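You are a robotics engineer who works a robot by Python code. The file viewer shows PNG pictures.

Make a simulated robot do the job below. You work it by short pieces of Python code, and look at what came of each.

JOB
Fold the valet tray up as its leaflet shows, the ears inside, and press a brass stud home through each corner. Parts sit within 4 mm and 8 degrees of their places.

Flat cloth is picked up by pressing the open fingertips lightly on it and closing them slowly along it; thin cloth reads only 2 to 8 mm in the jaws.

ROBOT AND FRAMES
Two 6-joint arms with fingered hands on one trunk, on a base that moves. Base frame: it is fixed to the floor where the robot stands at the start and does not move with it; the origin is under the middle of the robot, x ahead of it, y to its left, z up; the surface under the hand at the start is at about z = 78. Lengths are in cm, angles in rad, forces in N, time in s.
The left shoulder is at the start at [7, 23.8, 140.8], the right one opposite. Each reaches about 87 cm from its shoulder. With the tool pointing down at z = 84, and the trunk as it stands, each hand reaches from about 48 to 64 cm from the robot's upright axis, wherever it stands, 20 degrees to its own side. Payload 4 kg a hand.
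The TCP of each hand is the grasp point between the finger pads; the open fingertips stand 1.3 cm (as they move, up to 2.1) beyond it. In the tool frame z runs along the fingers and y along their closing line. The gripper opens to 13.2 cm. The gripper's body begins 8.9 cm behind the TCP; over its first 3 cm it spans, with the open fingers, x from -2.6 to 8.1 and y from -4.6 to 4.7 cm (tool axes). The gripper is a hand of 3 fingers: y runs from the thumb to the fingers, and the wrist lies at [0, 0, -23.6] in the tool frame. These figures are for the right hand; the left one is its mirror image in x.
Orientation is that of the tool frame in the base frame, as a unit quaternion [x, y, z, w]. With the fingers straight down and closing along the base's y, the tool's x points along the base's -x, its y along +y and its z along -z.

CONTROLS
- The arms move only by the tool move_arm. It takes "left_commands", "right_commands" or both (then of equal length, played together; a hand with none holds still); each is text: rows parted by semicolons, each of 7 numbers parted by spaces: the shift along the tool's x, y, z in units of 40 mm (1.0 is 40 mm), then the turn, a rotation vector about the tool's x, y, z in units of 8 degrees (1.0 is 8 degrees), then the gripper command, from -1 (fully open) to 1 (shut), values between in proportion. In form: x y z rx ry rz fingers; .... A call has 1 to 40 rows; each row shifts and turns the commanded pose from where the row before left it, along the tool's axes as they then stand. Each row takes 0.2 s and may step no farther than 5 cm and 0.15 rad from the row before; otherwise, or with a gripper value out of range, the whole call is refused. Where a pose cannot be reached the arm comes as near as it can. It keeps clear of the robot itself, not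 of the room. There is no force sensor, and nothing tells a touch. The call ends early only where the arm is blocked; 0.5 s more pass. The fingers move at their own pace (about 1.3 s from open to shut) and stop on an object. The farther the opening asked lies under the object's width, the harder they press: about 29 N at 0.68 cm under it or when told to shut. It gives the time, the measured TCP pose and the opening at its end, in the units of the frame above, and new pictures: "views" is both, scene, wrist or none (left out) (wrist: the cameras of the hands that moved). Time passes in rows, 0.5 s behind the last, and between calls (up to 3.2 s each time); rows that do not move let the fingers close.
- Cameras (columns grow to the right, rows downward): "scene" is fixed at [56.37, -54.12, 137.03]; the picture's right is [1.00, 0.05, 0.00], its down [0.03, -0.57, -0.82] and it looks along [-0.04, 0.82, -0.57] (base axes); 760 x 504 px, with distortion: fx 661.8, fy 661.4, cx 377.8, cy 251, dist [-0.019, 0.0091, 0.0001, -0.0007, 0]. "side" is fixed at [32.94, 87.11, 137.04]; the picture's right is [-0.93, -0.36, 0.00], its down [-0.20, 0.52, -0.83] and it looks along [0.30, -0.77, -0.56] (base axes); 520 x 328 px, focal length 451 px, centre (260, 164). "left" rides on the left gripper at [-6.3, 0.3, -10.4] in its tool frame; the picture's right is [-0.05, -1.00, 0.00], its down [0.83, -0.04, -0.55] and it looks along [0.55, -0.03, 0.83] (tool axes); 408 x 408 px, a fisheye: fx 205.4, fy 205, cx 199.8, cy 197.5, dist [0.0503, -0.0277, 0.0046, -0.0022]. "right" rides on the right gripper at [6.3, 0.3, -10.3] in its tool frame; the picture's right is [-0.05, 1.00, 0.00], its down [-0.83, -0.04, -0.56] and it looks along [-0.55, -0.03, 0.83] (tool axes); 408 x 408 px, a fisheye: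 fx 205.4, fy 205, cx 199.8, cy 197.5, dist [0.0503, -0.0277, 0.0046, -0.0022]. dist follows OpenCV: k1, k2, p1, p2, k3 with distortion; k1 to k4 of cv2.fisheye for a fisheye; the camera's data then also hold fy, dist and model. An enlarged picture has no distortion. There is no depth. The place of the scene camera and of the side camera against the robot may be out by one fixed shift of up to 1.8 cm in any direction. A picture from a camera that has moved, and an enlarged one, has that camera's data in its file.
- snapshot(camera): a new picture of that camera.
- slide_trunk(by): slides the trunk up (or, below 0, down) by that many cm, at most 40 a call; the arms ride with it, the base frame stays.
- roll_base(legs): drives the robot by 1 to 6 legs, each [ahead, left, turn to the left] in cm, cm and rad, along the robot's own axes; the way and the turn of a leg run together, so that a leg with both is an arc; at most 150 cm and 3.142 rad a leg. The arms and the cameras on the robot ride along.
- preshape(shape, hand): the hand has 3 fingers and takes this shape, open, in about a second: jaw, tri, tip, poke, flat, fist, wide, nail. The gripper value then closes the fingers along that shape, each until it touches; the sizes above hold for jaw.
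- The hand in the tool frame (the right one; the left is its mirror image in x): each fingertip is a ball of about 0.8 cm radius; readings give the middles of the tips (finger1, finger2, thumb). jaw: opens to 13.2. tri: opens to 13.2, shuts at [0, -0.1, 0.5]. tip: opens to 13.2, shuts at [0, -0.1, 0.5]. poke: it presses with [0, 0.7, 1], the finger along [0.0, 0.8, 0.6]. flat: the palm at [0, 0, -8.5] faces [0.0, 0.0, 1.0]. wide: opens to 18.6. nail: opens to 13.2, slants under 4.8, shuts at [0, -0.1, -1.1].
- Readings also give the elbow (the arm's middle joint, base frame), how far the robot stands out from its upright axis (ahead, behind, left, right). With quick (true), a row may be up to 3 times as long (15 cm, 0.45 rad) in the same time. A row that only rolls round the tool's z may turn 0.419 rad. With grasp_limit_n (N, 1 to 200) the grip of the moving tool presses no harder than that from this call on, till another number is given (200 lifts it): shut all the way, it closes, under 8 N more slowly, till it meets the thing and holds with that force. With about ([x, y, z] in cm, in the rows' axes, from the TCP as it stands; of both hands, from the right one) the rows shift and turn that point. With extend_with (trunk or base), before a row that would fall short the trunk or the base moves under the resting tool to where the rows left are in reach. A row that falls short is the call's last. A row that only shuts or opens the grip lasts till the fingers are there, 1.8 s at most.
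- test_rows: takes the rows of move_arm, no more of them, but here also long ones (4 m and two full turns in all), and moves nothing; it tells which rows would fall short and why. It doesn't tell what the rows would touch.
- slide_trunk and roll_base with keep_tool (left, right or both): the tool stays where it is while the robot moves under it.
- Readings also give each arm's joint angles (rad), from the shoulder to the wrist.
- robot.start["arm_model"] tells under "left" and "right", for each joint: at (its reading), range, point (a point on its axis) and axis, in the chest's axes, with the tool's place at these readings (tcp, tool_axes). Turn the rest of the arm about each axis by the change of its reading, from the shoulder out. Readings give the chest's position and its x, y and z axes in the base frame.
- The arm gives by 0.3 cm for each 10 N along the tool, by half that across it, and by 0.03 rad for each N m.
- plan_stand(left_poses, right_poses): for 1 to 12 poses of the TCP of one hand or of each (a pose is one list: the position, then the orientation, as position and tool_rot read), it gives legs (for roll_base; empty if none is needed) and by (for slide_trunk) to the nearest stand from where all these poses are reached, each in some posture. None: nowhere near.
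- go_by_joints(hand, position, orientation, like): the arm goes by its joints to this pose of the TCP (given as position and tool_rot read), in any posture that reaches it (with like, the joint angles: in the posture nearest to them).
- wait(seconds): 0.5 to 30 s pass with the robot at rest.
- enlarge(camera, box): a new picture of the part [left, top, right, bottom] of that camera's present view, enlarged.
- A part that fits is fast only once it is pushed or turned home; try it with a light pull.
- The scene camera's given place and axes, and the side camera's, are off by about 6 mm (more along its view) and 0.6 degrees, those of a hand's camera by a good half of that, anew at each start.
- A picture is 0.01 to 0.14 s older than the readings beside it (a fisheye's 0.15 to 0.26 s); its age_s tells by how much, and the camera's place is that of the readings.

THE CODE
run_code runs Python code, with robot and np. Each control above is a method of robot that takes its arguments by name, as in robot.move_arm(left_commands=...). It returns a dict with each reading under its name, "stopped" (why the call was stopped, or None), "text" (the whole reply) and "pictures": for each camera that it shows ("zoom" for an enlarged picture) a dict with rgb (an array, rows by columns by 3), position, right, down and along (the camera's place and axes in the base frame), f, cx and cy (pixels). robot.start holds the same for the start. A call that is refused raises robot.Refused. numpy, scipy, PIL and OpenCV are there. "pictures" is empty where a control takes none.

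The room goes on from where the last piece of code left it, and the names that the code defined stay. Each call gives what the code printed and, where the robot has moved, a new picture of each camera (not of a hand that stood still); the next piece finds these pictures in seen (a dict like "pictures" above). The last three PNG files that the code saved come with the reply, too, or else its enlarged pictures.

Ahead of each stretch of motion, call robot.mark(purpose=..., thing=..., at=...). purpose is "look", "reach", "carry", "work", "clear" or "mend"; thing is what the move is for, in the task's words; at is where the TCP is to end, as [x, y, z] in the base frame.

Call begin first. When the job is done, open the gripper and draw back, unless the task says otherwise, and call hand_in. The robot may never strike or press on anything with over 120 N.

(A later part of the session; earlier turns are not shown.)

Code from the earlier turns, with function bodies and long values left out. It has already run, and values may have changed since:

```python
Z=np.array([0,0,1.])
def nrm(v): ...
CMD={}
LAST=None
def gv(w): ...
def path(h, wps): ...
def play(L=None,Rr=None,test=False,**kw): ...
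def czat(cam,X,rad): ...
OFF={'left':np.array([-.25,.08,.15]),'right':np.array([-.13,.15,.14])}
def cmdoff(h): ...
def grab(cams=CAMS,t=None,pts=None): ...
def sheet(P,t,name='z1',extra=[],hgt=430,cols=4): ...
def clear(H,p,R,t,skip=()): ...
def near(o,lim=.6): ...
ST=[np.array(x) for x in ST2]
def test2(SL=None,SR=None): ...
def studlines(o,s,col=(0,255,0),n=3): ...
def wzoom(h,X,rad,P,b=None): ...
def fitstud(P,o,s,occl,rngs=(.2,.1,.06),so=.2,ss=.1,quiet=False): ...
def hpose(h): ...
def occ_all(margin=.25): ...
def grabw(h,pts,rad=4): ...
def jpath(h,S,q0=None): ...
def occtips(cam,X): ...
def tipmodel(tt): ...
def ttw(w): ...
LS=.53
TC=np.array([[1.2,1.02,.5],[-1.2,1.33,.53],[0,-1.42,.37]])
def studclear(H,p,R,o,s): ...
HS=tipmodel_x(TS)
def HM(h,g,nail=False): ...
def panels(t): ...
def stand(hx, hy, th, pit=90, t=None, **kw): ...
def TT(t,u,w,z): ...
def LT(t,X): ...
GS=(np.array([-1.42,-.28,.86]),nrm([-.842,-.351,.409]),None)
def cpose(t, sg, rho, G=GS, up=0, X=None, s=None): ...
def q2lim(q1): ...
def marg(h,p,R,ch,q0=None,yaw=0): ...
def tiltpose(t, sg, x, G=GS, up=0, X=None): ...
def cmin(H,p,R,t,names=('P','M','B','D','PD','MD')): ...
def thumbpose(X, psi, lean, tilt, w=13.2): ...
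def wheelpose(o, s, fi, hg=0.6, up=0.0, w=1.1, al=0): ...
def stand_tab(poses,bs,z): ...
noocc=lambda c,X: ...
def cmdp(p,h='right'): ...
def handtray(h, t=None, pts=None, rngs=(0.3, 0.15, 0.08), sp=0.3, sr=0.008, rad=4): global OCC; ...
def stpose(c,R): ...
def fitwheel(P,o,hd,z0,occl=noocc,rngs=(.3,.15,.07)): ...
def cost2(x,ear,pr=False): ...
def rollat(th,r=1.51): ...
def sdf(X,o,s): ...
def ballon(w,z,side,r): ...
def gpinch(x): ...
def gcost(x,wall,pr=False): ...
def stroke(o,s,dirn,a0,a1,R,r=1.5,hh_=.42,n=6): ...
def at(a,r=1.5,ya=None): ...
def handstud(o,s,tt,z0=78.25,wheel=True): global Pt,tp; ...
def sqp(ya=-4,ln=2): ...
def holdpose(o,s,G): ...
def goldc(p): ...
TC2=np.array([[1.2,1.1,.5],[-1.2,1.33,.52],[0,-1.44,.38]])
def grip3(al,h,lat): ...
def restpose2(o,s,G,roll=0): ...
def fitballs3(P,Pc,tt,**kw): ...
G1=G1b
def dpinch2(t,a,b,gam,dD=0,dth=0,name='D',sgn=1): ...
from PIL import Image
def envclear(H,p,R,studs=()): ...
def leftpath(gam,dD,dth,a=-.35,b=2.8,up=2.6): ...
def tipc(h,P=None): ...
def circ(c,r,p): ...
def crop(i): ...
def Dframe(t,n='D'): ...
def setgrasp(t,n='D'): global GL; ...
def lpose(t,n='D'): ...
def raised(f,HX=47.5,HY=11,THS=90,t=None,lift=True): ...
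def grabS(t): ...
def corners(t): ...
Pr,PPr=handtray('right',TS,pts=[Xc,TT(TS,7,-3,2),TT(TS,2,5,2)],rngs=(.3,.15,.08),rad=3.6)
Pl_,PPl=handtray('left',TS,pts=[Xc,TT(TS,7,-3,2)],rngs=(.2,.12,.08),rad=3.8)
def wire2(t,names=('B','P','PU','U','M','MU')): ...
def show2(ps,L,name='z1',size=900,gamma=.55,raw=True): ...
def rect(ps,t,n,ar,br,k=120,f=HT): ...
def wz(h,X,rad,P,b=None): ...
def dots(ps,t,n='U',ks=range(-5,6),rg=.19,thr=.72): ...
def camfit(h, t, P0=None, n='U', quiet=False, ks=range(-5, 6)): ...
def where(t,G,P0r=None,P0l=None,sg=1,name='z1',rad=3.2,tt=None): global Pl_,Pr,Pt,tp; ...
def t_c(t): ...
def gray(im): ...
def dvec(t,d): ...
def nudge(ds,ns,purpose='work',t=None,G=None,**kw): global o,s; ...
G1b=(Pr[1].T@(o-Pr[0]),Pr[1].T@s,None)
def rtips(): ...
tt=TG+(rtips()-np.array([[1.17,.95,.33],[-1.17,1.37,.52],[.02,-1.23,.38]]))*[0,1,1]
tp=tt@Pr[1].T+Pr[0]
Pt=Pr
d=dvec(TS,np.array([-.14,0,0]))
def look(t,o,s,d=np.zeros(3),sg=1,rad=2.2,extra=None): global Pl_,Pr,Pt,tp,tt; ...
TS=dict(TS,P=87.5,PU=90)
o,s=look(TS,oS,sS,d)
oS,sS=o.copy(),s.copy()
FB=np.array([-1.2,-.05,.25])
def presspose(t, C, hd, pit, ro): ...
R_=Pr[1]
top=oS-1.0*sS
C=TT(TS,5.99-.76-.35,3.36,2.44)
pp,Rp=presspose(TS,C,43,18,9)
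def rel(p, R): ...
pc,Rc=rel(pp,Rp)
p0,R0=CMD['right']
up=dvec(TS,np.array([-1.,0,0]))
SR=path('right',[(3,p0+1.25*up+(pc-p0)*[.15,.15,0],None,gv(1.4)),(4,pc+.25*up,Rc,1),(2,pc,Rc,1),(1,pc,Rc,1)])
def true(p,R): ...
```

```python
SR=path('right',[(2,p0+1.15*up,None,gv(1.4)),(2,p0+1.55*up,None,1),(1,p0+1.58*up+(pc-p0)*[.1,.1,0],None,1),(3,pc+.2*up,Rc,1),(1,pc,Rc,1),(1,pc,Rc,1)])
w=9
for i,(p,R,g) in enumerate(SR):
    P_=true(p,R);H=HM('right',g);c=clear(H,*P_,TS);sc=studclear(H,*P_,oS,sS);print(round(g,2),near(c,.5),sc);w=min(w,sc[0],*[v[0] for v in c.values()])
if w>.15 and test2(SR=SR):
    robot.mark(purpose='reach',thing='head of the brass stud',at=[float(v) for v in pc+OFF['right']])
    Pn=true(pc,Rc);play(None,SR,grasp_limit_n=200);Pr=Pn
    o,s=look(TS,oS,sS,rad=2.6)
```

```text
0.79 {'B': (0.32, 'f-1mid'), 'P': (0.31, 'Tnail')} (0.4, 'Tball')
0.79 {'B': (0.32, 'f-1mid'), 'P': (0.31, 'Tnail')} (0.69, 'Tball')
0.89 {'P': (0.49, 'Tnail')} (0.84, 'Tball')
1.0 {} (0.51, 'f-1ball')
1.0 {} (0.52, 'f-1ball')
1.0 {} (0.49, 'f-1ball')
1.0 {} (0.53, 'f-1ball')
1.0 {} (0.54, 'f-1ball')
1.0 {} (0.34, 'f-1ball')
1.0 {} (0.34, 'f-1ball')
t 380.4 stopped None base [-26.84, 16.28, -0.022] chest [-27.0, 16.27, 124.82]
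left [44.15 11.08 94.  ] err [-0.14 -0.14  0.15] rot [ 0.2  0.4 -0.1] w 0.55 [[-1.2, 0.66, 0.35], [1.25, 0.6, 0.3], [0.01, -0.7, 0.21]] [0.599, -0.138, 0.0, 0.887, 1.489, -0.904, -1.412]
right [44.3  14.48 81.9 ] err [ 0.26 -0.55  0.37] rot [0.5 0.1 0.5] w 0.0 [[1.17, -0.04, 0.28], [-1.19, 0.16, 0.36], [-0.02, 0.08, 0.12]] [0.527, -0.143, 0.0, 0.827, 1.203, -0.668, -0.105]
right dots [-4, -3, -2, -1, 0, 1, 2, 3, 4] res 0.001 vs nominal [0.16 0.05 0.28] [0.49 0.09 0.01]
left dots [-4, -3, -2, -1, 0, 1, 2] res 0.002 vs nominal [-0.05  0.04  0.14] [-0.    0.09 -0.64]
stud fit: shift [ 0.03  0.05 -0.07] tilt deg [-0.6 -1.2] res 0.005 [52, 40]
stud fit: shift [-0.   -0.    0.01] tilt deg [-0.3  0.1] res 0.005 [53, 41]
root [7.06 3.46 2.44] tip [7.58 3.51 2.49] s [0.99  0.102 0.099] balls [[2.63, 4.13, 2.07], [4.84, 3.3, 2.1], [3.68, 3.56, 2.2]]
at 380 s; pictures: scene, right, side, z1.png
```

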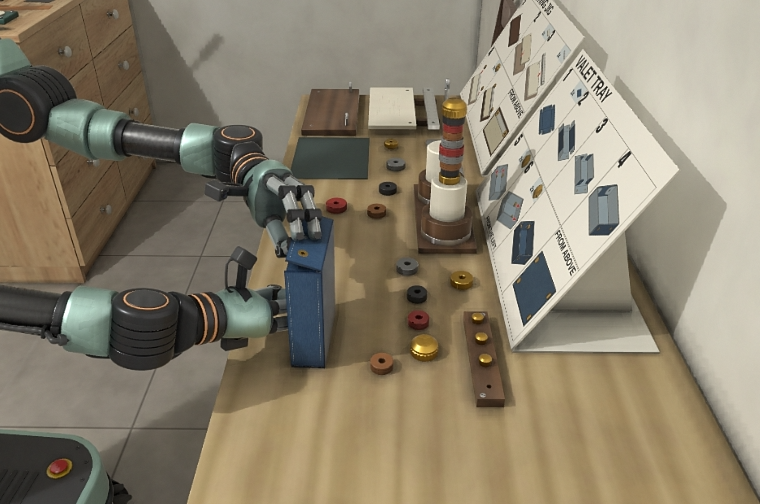

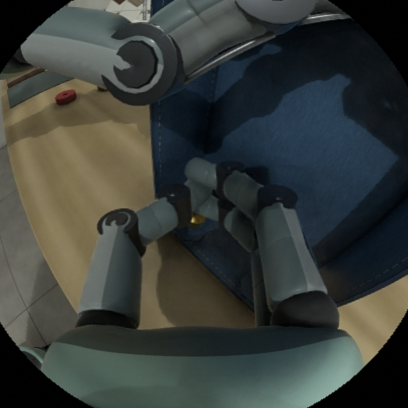

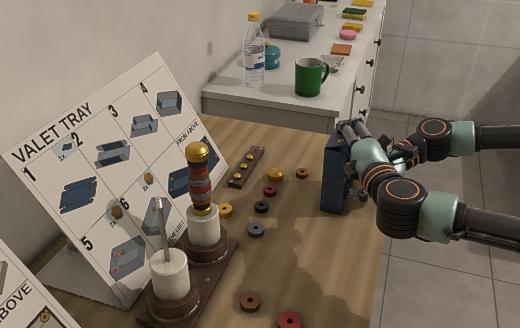

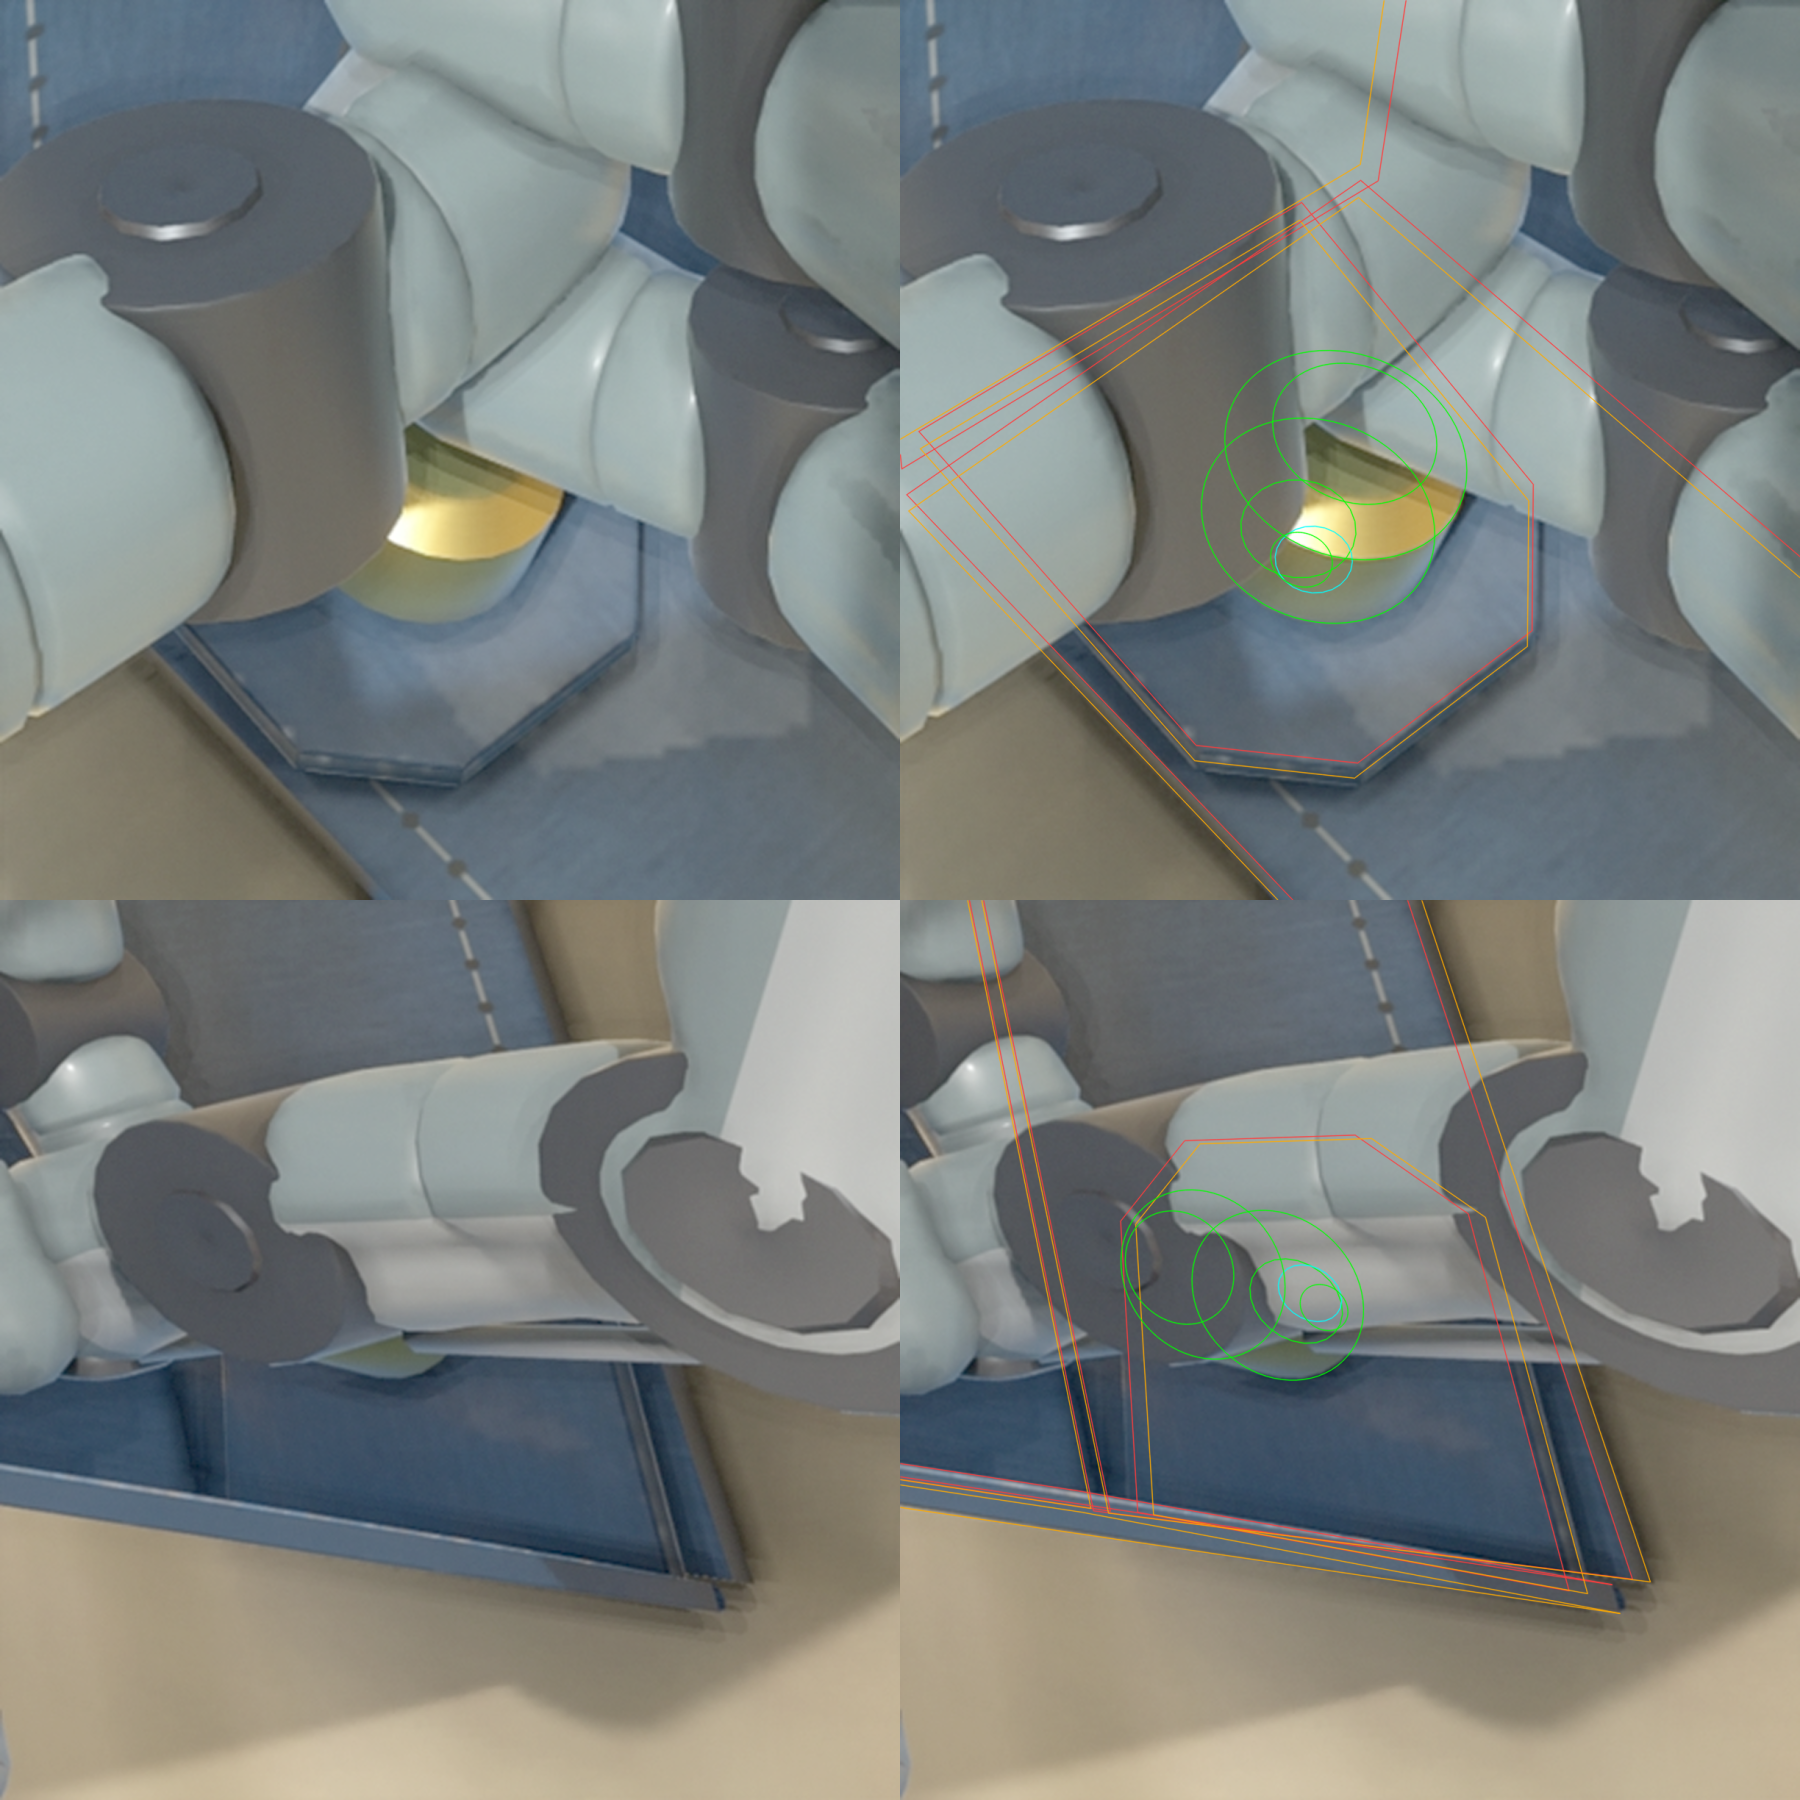

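```python
p0,R0=CMD['right'];d1=dvec(TS,np.array([.1,.18,.38]));d2=d1+dvec(TS,np.array([1.05,0,0]))
SR=path('right',[(2,p0+d1,None,None),(5,p0+d2,None,None),(2,None,None,None)])
if test2(SR=SR):
    robot.mark(purpose='work',thing='brass stud, pressed home',at=[float(v) for v in p0+d2+OFF['right']])
    play(None,SR);print(cmdoff('right'))
    Pr=camfit('right',TS,(Pr[0]+d2+[0,0,.3],Pr[1]))
    o,s=look(TS,TT(TS,7.1,3.42,2.5),dvec(TS,np.array([1,0,0.])),rad=2.6)
```

```text
t 382.3 stopped None base [-26.85, 16.28, -0.022] chest [-27.21, 16.3, 124.79]
left [44.02 11.16 93.92] err [-0.27 -0.06  0.07] rot [ 0.2  0.4 -0.1] w 0.55 [[-1.2, 0.66, 0.35], [1.25, 0.6, 0.3], [0.01, -0.7, 0.21]] [0.602, -0.136, 0.0, 0.878, 1.492, -0.904, -1.415]
right [44.02 14.77 81.25] err [ 0.37 -0.44  0.86] rot [ 0.5 -0.2  0.5] w 0.0 [[1.17, -0.04, 0.28], [-1.17, 0.06, 0.26], [-0.02, 0.08, 0.12]] [0.532, -0.147, 0.0, 0.791, 1.246, -0.654, -0.159]
(array([ 0.24, -0.42,  0.38]), array([ 0.13, -0.01,  0.48]))
right dots [-4, -3, -2, -1, 0, 1, 2, 3, 4] res 0.001 vs nominal [0.26 0.13 0.79] [0.5  0.09 0.04]
right dots [-4, -3, -2, -1, 0, 1, 2, 3, 4] res 0.001 vs nominal [0.26 0.13 0.79] [0.51 0.09 0.04]
left dots [-4, -3, -2, -1, 0, 1, 2, 3] res 0.001 vs nominal [-0.2   0.06  0.21] [-0.07  0.09 -0.57]
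stud fit: shift [ 0.1   0.07 -0.19] tilt deg [-2.2  1.6] res 0.002 [41, 5]
stud fit: shift [ 0.05  0.03 -0.1 ] tilt deg [ 0.2 -0. ] res 0.002 [41, 6]
root [7.39 3.54 2.32] tip [7.92 3.54 2.29] s [ 0.999  0.014 -0.042] balls [[3.26, 4.39, 2.36], [5.45, 3.56, 2.52], [4.32, 3.82, 2.49]]
at 382 s; pictures: scene, right, side, z1.png
```

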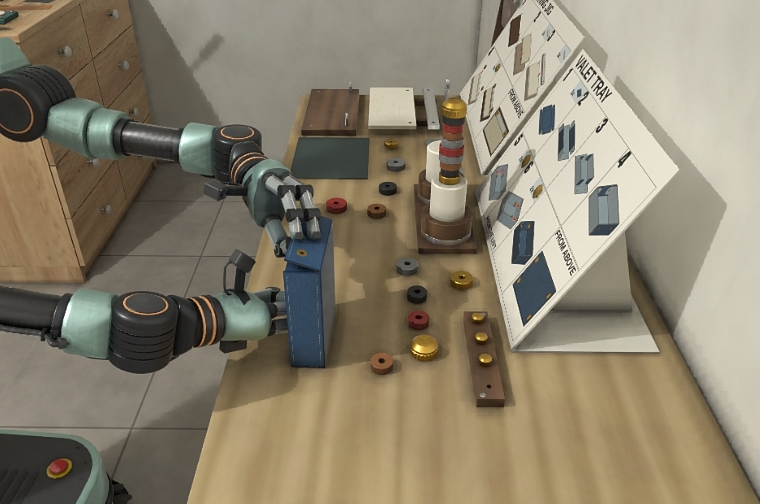

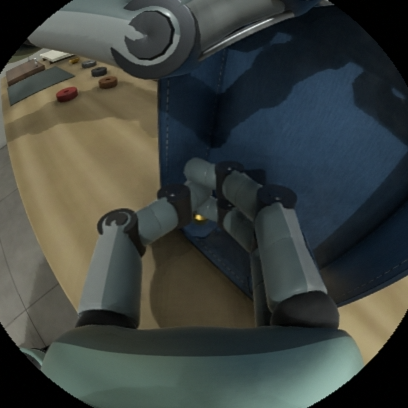

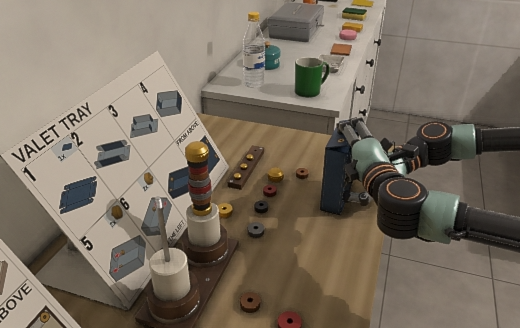

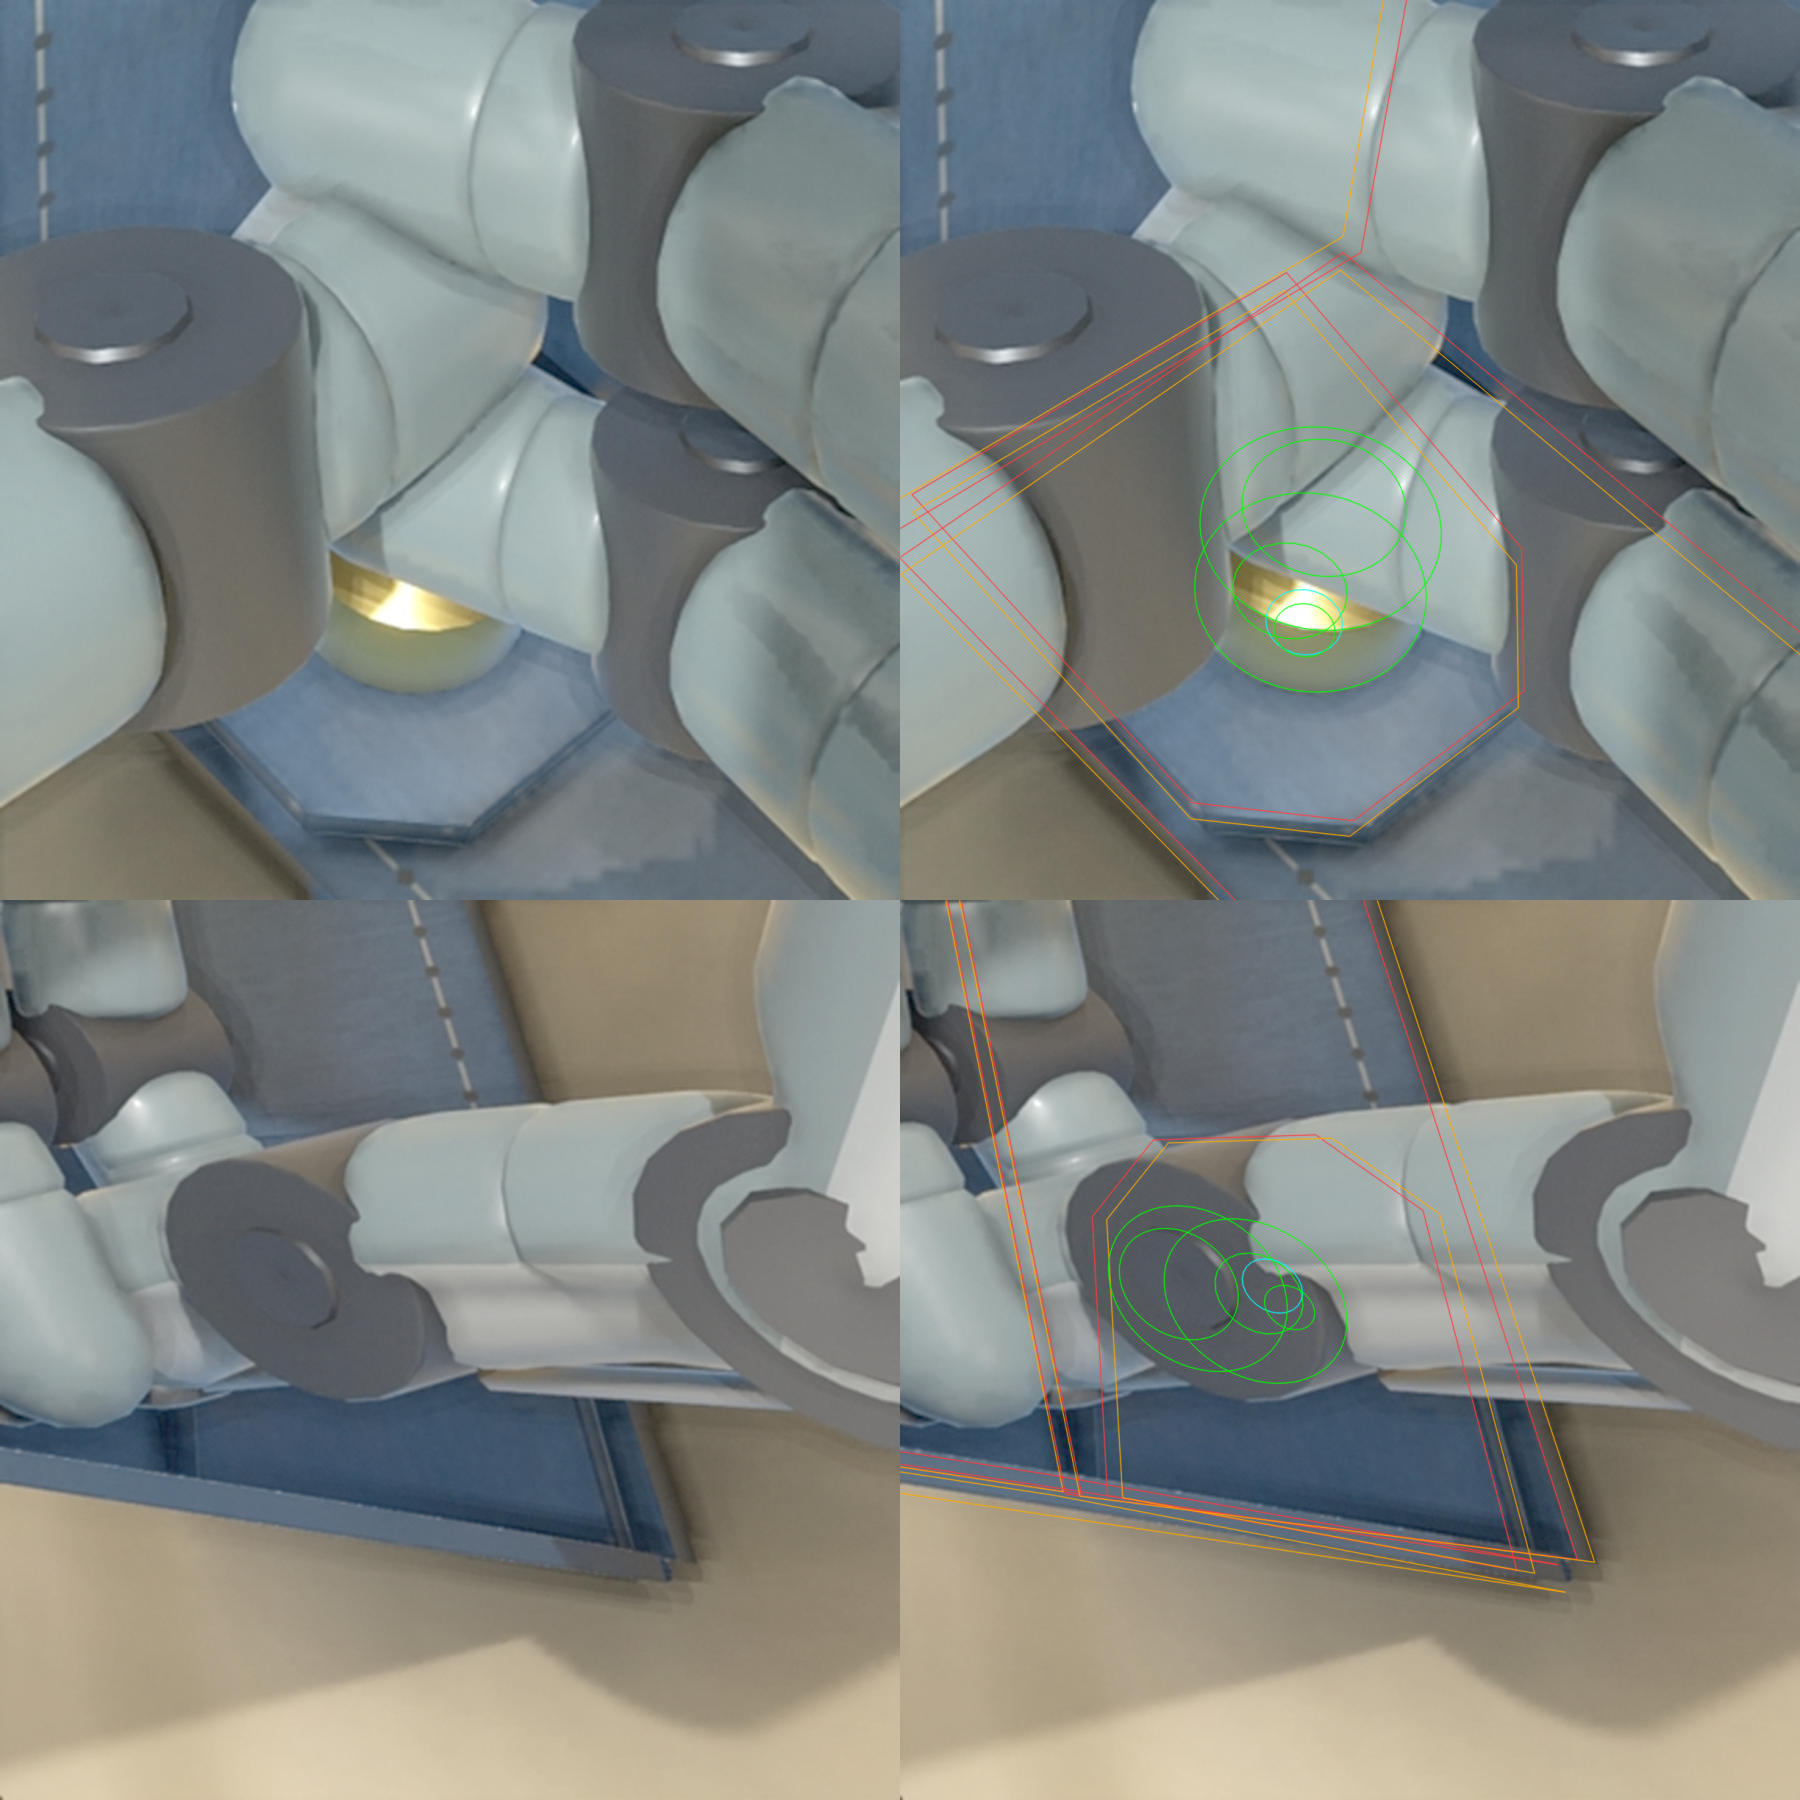

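```python
OFF['right']=np.array([.26,-.46,.36]);p0,R0=CMD['right']
SR=path('right',[(3,p0+[0,0,1.5],None,None),(3,cmdp([41.3,13.,82.6]),None,None),(3,cmdp([37.8,9.5,83.2]),None,None),(4,None,None,None)])
pl0,Rl0=CMD['left'];SL=[(pl0,Rl0,1)]*8+[(pl0+[0,0,h_],Rl0,1) for h_ in(.2,.5,.75,.85,.85)]
w=9
for p,R,g in SR:
    c=clear(HS,p+OFF['right'],R,TS);w=min(w,*[v[0] for v in c.values()]);print(near(c,.7),end=' ')
print([m for m,q in jpath('right',SR)])
if w>.3 and test2(SL,SR):
    robot.mark(purpose='clear',thing='brass stud',at=[37.8,9.5,83.2])
    play(None,SR[:9])
    robot.mark(purpose='work',thing='valet tray, a light pull on the first stud',at=[float(v) for v in SL[-1][0]+OFF['left']])
    play(SL[8:],None)
    X=TT(TS,6.4,3.4,2.5)
    ps=[czat('scene',TT(TS,6.4,-5,2),4),czat('side',TT(TS,6.4,5,2),4),wzoom('right',X,3.5,hpose('right')),wzoom('left',X,3.5,hpose('left'))]
    ims=[crop((255*(p['rgb']/255.)**.6).astype(np.uint8)) for p in ps];Image.fromarray(np.vstack([np.hstack(ims[:2]),np.hstack(ims[2:])])).save('z1.png')
```

```text
{'P': (0.52, 'f+1ball')} {'P': (0.53, 'f+1ball')} {'P': (0.53, 'f+1ball')} {} {} {} {} {} {} {} {} {} {} [0.07, 0.07, 0.07, 0.06, 0.06, 0.06, 0.07, 0.1, 0.11, 0.11, 0.11, 0.11, 0.11]
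t 384.7 stopped None base [-26.84, 16.28, -0.022] chest [-26.97, 16.3, 124.85]
left [44.21 11.05 93.99] err [-0.08 -0.17  0.14] rot [ 0.2  0.4 -0.1] w 0.55 [[-1.2, 0.66, 0.35], [1.25, 0.6, 0.3], [0.01, -0.7, 0.21]] [0.6, -0.138, 0.0, 0.883, 1.491, -0.904, -1.414]
right [37.79  9.64 83.38] err [ 0.25 -0.32  0.54] rot [0.5 0.1 0.4] w 0.0 [[1.17, -0.04, 0.28], [-1.2, -0.02, 0.38], [-0.02, 0.08, 0.12]] [0.246, -0.065, 0.0, 1.304, 1.087, -0.808, 0.124]
t 385.7 stopped None base [-26.84, 16.28, -0.022] chest [-26.96, 16.3, 124.85]
left [44.12 11.13 94.75] err [-0.17 -0.09  0.05] rot [ 0.2  0.4 -0.1] w 0.55 [[-1.2, 0.66, 0.35], [1.25, 0.6, 0.3], [0.01, -0.7, 0.21]] [0.593, -0.138, 0.0, 0.922, 1.463, -0.908, -1.374]
right [37.81  9.68 83.4 ] err [ 0.27 -0.28  0.56] rot [0.4 0.1 0.3] w 0.0 [[1.17, -0.04, 0.28], [-1.2, -0.02, 0.38], [-0.02, 0.08, 0.12]] [0.246, -0.065, 0.0, 1.302, 1.089, -0.808, 0.122]
at 386 s; pictures: scene, right, left, side, z1.png
```

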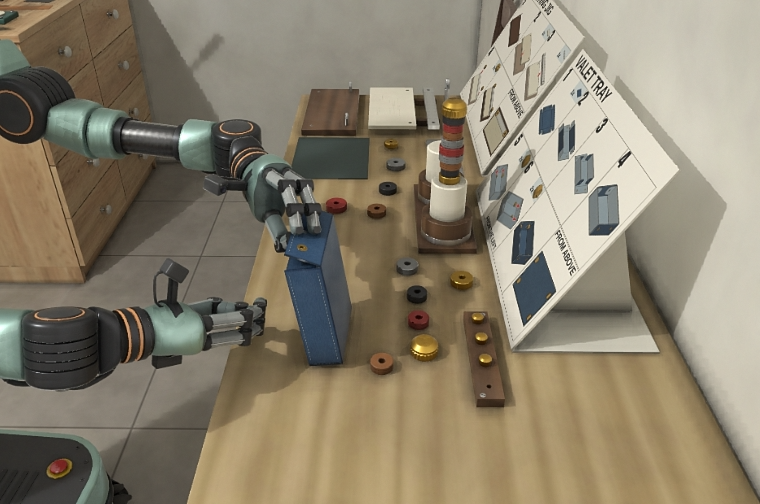

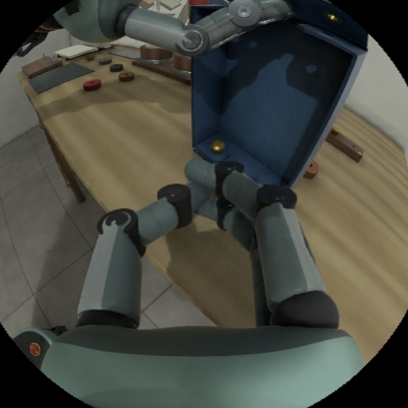

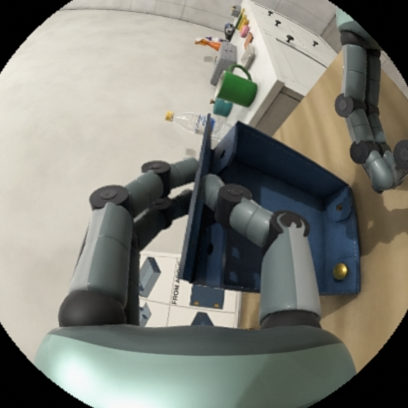

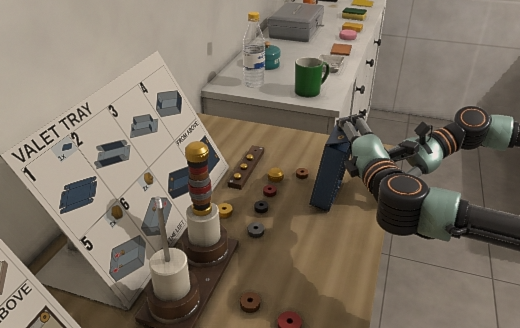

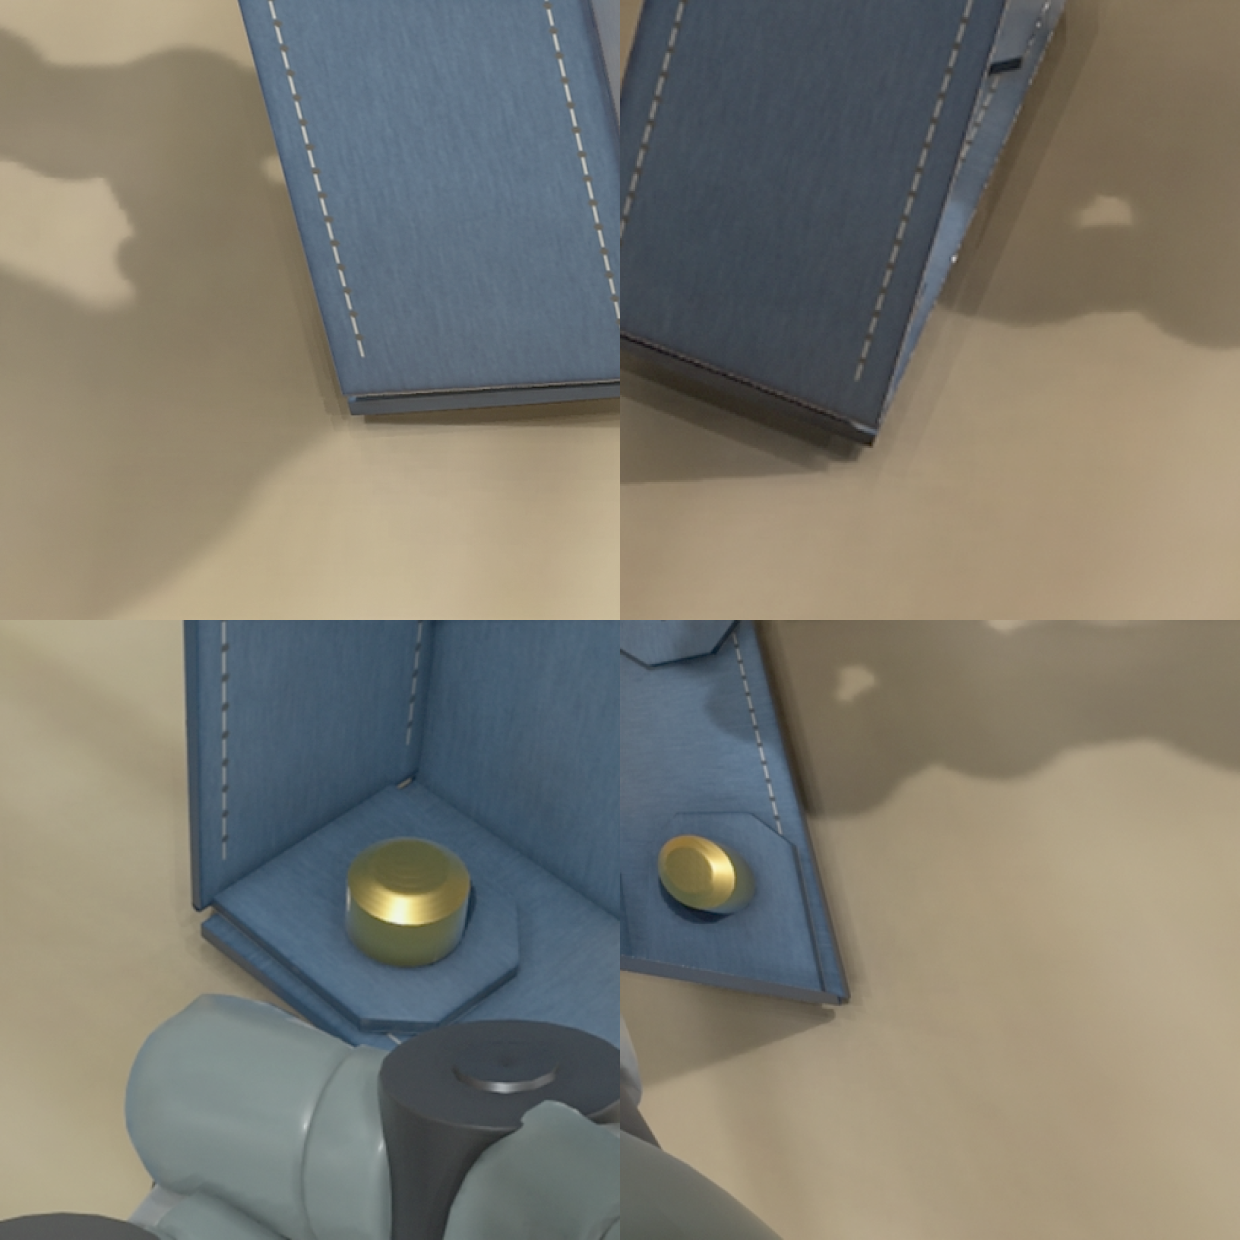

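```python
OCC=occ_all()
t0=dict(TS,pit=97.5,cx=47.9,z=86.8,U=90,P=90,M=89,PU=90,MU=90,D=65)
P=grab(('scene','side'),t0,[TT(t0,5,0,2),TT(t0,-5,0,2)])+grabw('left',[TT(t0,7,b,2) for b in(4,-4)],3.5)+grabw('right',[TT(t0,5,3,2),TT(t0,-3,3,2),TT(t0,0,-4,2)],4.5)
t2=fit2(P,['cx','cy','z','th','pit','rx','D'],t0,rngs=(.7,.4,.25,.15,.1))[0]
sheet(P,t2,cols=5,hgt=380);corners(t2)
```

```text
{'cx': 47.87, 'cy': 11.11, 'z': 86.64, 'th': 89.2, 'pit': 97.96, 'rx': -0.1, 'D': 63.33} {'M': 239, 'MD': 23, 'D': 80, 'P': 254, 'PD': 15, 'MU': 69, 'U': 105, 'PU': 35} med res mm 0.14 {'left': [0.11, -0.08, 0.16], 'right': [0.08, -0.19, 0.75], 'scene': [-0.03, -0.09, 0.14], 'side': [0.05, -0.11, 0.08]}
U corners (outer face) [array([49.  , 16.58, 79.11]), array([44.84, 16.64, 78.52]), array([48.85,  5.58, 79.12]), array([44.69,  5.64, 78.54])]
at 386 s; pictures: z1.png
```

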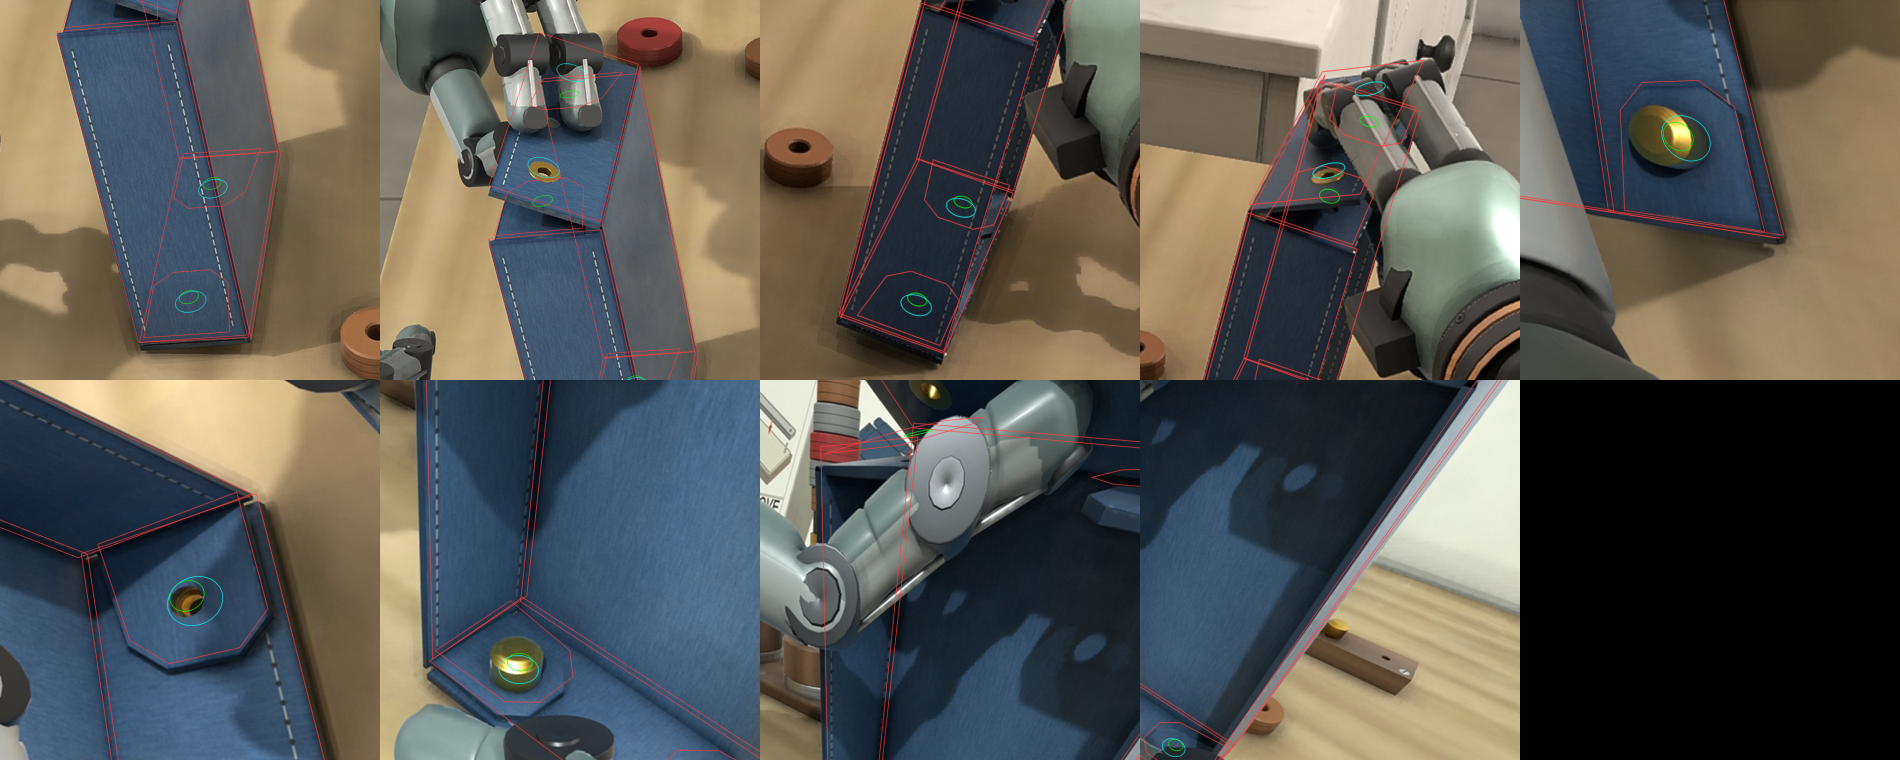

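```python
TH=dict(t2);setgrasp(TH)
print('GS',GS,'G1',G1,'G1b',G1b,'TC',TC,'ST',ST)
```

```text
GS (array([-1.42, -0.28,  0.86]), array([-0.84223333, -0.35109727,  0.40911334]), None) G1 (array([-1.16949555, -0.23654232,  1.05226559]), array([-0.79350472, -0.4800397 ,  0.37404833]), None) G1b (array([-1.1747394 , -0.27501283,  1.07096019]), array([-0.79878352, -0.46790292,  0.37816895]), None) TC [[ 1.2   1.02  0.5 ]
 [-1.2   1.33  0.53]
 [ 0.   -1.42  0.37]] ST [array([66.6489757 ,  2.29259794, 79.40550366]), array([66.46038872,  6.29556967, 79.41181636]), array([66.27230094, 10.29261842, 79.41159448]), array([66.09112198, 14.28932133, 79.40129956])]
at 386 s; pictures: none, as the robot has not moved
```

```python
def tiltpose(t,sg,x,G=GS,up=0,X=None):
    c,a,b,d=panels(t)['B'];s=nrm(-Z+np.tan(np.radians(x[1]))*sg*b-np.tan(np.radians(x[2]))*d)
    X=TT(t,7.12,sg*3.4,2.5) if X is None else X;return cpose(t,sg,x[0],G,up,X-.3*Z-.3*s,s)
TM_=stand(48.97,11.1,89.2,90,t=TH,D=66,U=90,P=90,M=89.5,PU=90,MU=90)
print(TC,TC2)
TP=np.array([[1.2,1.0,.45],[-1.2,1.36,.53],[0,-1.33,.38]])
def gripP(al,hT=.9,hf=.8,lat=.05,TC=TP):
    v=nrm(TC[1]-TC[2]);L=np.linalg.norm(TC[1]-TC[2]);z=nrm(np.array([0,0,1.])-v*v[2]);q=np.cross(v,z);q*=-np.sign(q[0])
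    s=nrm(np.cos(np.radians(al))*q+np.sin(np.radians(al))*z+v*(hT-hf)/L);vh=nrm(v-s*(v@s));n=np.cross(vh,s);n*=np.sign(n[2])
    return TC[2]+vh*(L/2+.055)+hT*s+lat*n,s,None
HP=tipmodel(TP);HPo=tipmodel(ttw(1.5))
for al in(18,22,26,30):
    G=gripP(al)
    for x in[(40,0,0),(44,0,0),(48,0,0),(52,0,0),(46,4,4)]:
        p,R=tiltpose(TM_,-1,x,G,up=.15);print(al,x,near(clear(HP,p,R,TM_),.7),'stud1',studclear(HP,p,R,TT(TM_,7.12,3.4,2.5),-Z))
```

```text
[[ 1.2   1.02  0.5 ]
 [-1.2   1.33  0.53]
 [ 0.   -1.42  0.37]] [[ 1.2   1.1   0.5 ]
 [-1.2   1.33  0.52]
 [ 0.   -1.44  0.38]]
18 (40, 0, 0) {'B': (0.4, 'Tnail'), 'PU': (0.27, 'Tmid'), 'M': (-0.13, 'f-1dist'), 'MU': (0.18, 'Tball'), 'U': (0.45, 'Tmid'), 'table': (0.65, 'Tmid')} stud1 (-0.49, 'Tprox')
18 (44, 0, 0) {'B': (0.32, 'Tnail'), 'P': (0.45, 'Tprox'), 'PU': (0.27, 'Tmid'), 'M': (0.01, 'f-1nail'), 'MU': (0.18, 'Tball'), 'U': (0.45, 'Tmid'), 'table': (0.65, 'Tmid')} stud1 (-0.71, 'Tprox')
18 (48, 0, 0) {'B': (0.26, 'Tnail'), 'P': (0.02, 'Tprox'), 'PU': (0.27, 'Tmid'), 'M': (0.11, 'f-1nail'), 'MU': (0.18, 'Tball'), 'U': (0.45, 'Tmid'), 'table': (0.65, 'Tmid')} stud1 (-0.71, 'Tprox')
18 (52, 0, 0) {'B': (0.2, 'Tnail'), 'P': (-0.37, 'Tprox'), 'PU': (0.28, 'Tmid'), 'M': (0.21, 'f-1nail'), 'MU': (0.18, 'Tball'), 'U': (0.45, 'Tmid'), 'table': (0.65, 'Tmid')} stud1 (-0.71, 'Tprox')
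18 (46, 4, 4) {'B': (0.37, 'Tnail'), 'P': (0.21, 'Tprox'), 'PU': (-0.19, 'Tprox'), 'M': (0.12, 'f-1nail'), 'MU': (0.16, 'Tdist'), 'U': (0.09, 'Tprox'), 'table': (0.29, 'Tprox')} stud1 (-1.05, 'Tprox')
22 (40, 0, 0) {'B': (0.4, 'Tnail'), 'PU': (0.51, 'Tmid'), 'M': (-0.16, 'f-1dist'), 'MU': (0.18, 'Tball'), 'U': (0.44, 'Tnail'), 'table': (0.64, 'Tnail')} stud1 (-0.25, 'Tprox')
22 (44, 0, 0) {'B': (0.33, 'Tnail'), 'P': (0.49, 'Tprox'), 'PU': (0.51, 'Tmid'), 'M': (-0.04, 'f+1mid'), 'MU': (0.18, 'Tball'), 'U': (0.44, 'Tnail'), 'table': (0.64, 'Tnail')} stud1 (-0.39, 'Tprox')
22 (48, 0, 0) {'B': (0.26, 'Tnail'), 'P': (0.04, 'cam'), 'PU': (0.51, 'Tmid'), 'M': (0.06, 'f+1mid'), 'MU': (0.18, 'Tball'), 'U': (0.44, 'Tnail'), 'table': (0.64, 'Tnail')} stud1 (-0.39, 'Tprox')
22 (52, 0, 0) {'B': (0.21, 'Tnail'), 'P': (-0.56, 'cam'), 'PU': (0.51, 'Tmid'), 'M': (0.16, 'f+1mid'), 'MU': (0.18, 'Tball'), 'U': (0.44, 'Tnail'), 'table': (0.64, 'Tnail')} stud1 (-0.39, 'Tprox')
22 (46, 4, 4) {'B': (0.37, 'Tnail'), 'P': (0.23, 'Tprox'), 'PU': (0.13, 'Tprox'), 'M': (0.13, 'f-1nail'), 'MU': (0.17, 'Tball'), 'U': (0.38, 'Tmid'), 'table': (0.58, 'Tmid')} stud1 (-0.87, 'Tprox')
26 (40, 0, 0) {'B': (0.41, 'Tnail'), 'M': (-0.26, 'f+1mid'), 'MU': (0.18, 'Tball'), 'U': (0.4, 'Tnail'), 'table': (0.6, 'Tnail')} stud1 (0.02, 'Tprox')
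26 (44, 0, 0) {'B': (0.34, 'Tnail'), 'P': (0.47, 'cam'), 'M': (-0.18, 'f+1mid'), 'MU': (0.18, 'Tball'), 'U': (0.4, 'Tnail'), 'table': (0.6, 'Tnail')} stud1 (-0.08, 'Tprox')
26 (48, 0, 0) {'B': (0.27, 'Tnail'), 'P': (-0.04, 'cam'), 'PD': (0.54, 'cam'), 'M': (-0.1, 'f+1mid'), 'MU': (0.18, 'Tball'), 'U': (0.4, 'Tnail'), 'table': (0.6, 'Tnail')} stud1 (-0.08, 'Tprox')
26 (52, 0, 0) {'B': (0.22, 'Tnail'), 'P': (-0.49, 'cam'), 'PD': (0.25, 'cam'), 'M': (-0.0, 'f+1mid'), 'MU': (0.18, 'Tball'), 'U': (0.4, 'Tnail'), 'table': (0.6, 'Tnail')} stud1 (-0.07, 'Tprox')
26 (46, 4, 4) {'B': (0.37, 'Tnail'), 'P': (0.27, 'Tprox'), 'PU': (0.38, 'Tmid'), 'M': (0.14, 'f-1nail'), 'MU': (0.17, 'Tball'), 'U': (0.44, 'Tnail'), 'table': (0.64, 'Tnail')} stud1 (-0.55, 'Tprox')
30 (40, 0, 0) {'B': (0.43, 'Tnail'), 'PD': (0.55, 'cam'), 'M': (-0.39, 'f+1mid'), 'MU': (0.18, 'Tball'), 'U': (0.37, 'Tnail'), 'table': (0.57, 'Tnail')} stud1 (0.3, 'Tprox')
30 (44, 0, 0) {'B': (0.35, 'Tnail'), 'P': (0.55, 'cam'), 'PD': (0.22, 'cam'), 'M': (-0.32, 'f+1mid'), 'MU': (0.18, 'Tball'), 'U': (0.37, 'Tnail'), 'table': (0.57, 'Tnail')} stud1 (0.23, 'Tprox')
30 (48, 0, 0) {'B': (0.28, 'Tnail'), 'P': (0.19, 'Tprox'), 'PD': (-0.07, 'cam'), 'M': (-0.25, 'f+1mid'), 'MU': (0.18, 'Tball'), 'U': (0.37, 'Tnail'), 'table': (0.57, 'Tnail')} stud1 (0.23, 'Tprox')
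30 (52, 0, 0) {'B': (0.23, 'Tnail'), 'P': (-0.23, 'Tprox'), 'PD': (-0.26, 'cam'), 'M': (-0.17, 'f+1mid'), 'MU': (0.18, 'Tball'), 'U': (0.37, 'Tnail'), 'table': (0.57, 'Tnail')} stud1 (0.25, 'Tprox')
30 (46, 4, 4) {'B': (0.38, 'Tnail'), 'P': (0.23, 'cam'), 'PU': (0.62, 'Tmid'), 'M': (0.0, 'f+1mid'), 'MU': (0.17, 'Tball'), 'U': (0.4, 'Tnail'), 'table': (0.6, 'Tnail')} stud1 (-0.23, 'Tprox')
at 386 s; pictures: none, as the robot has not moved
```

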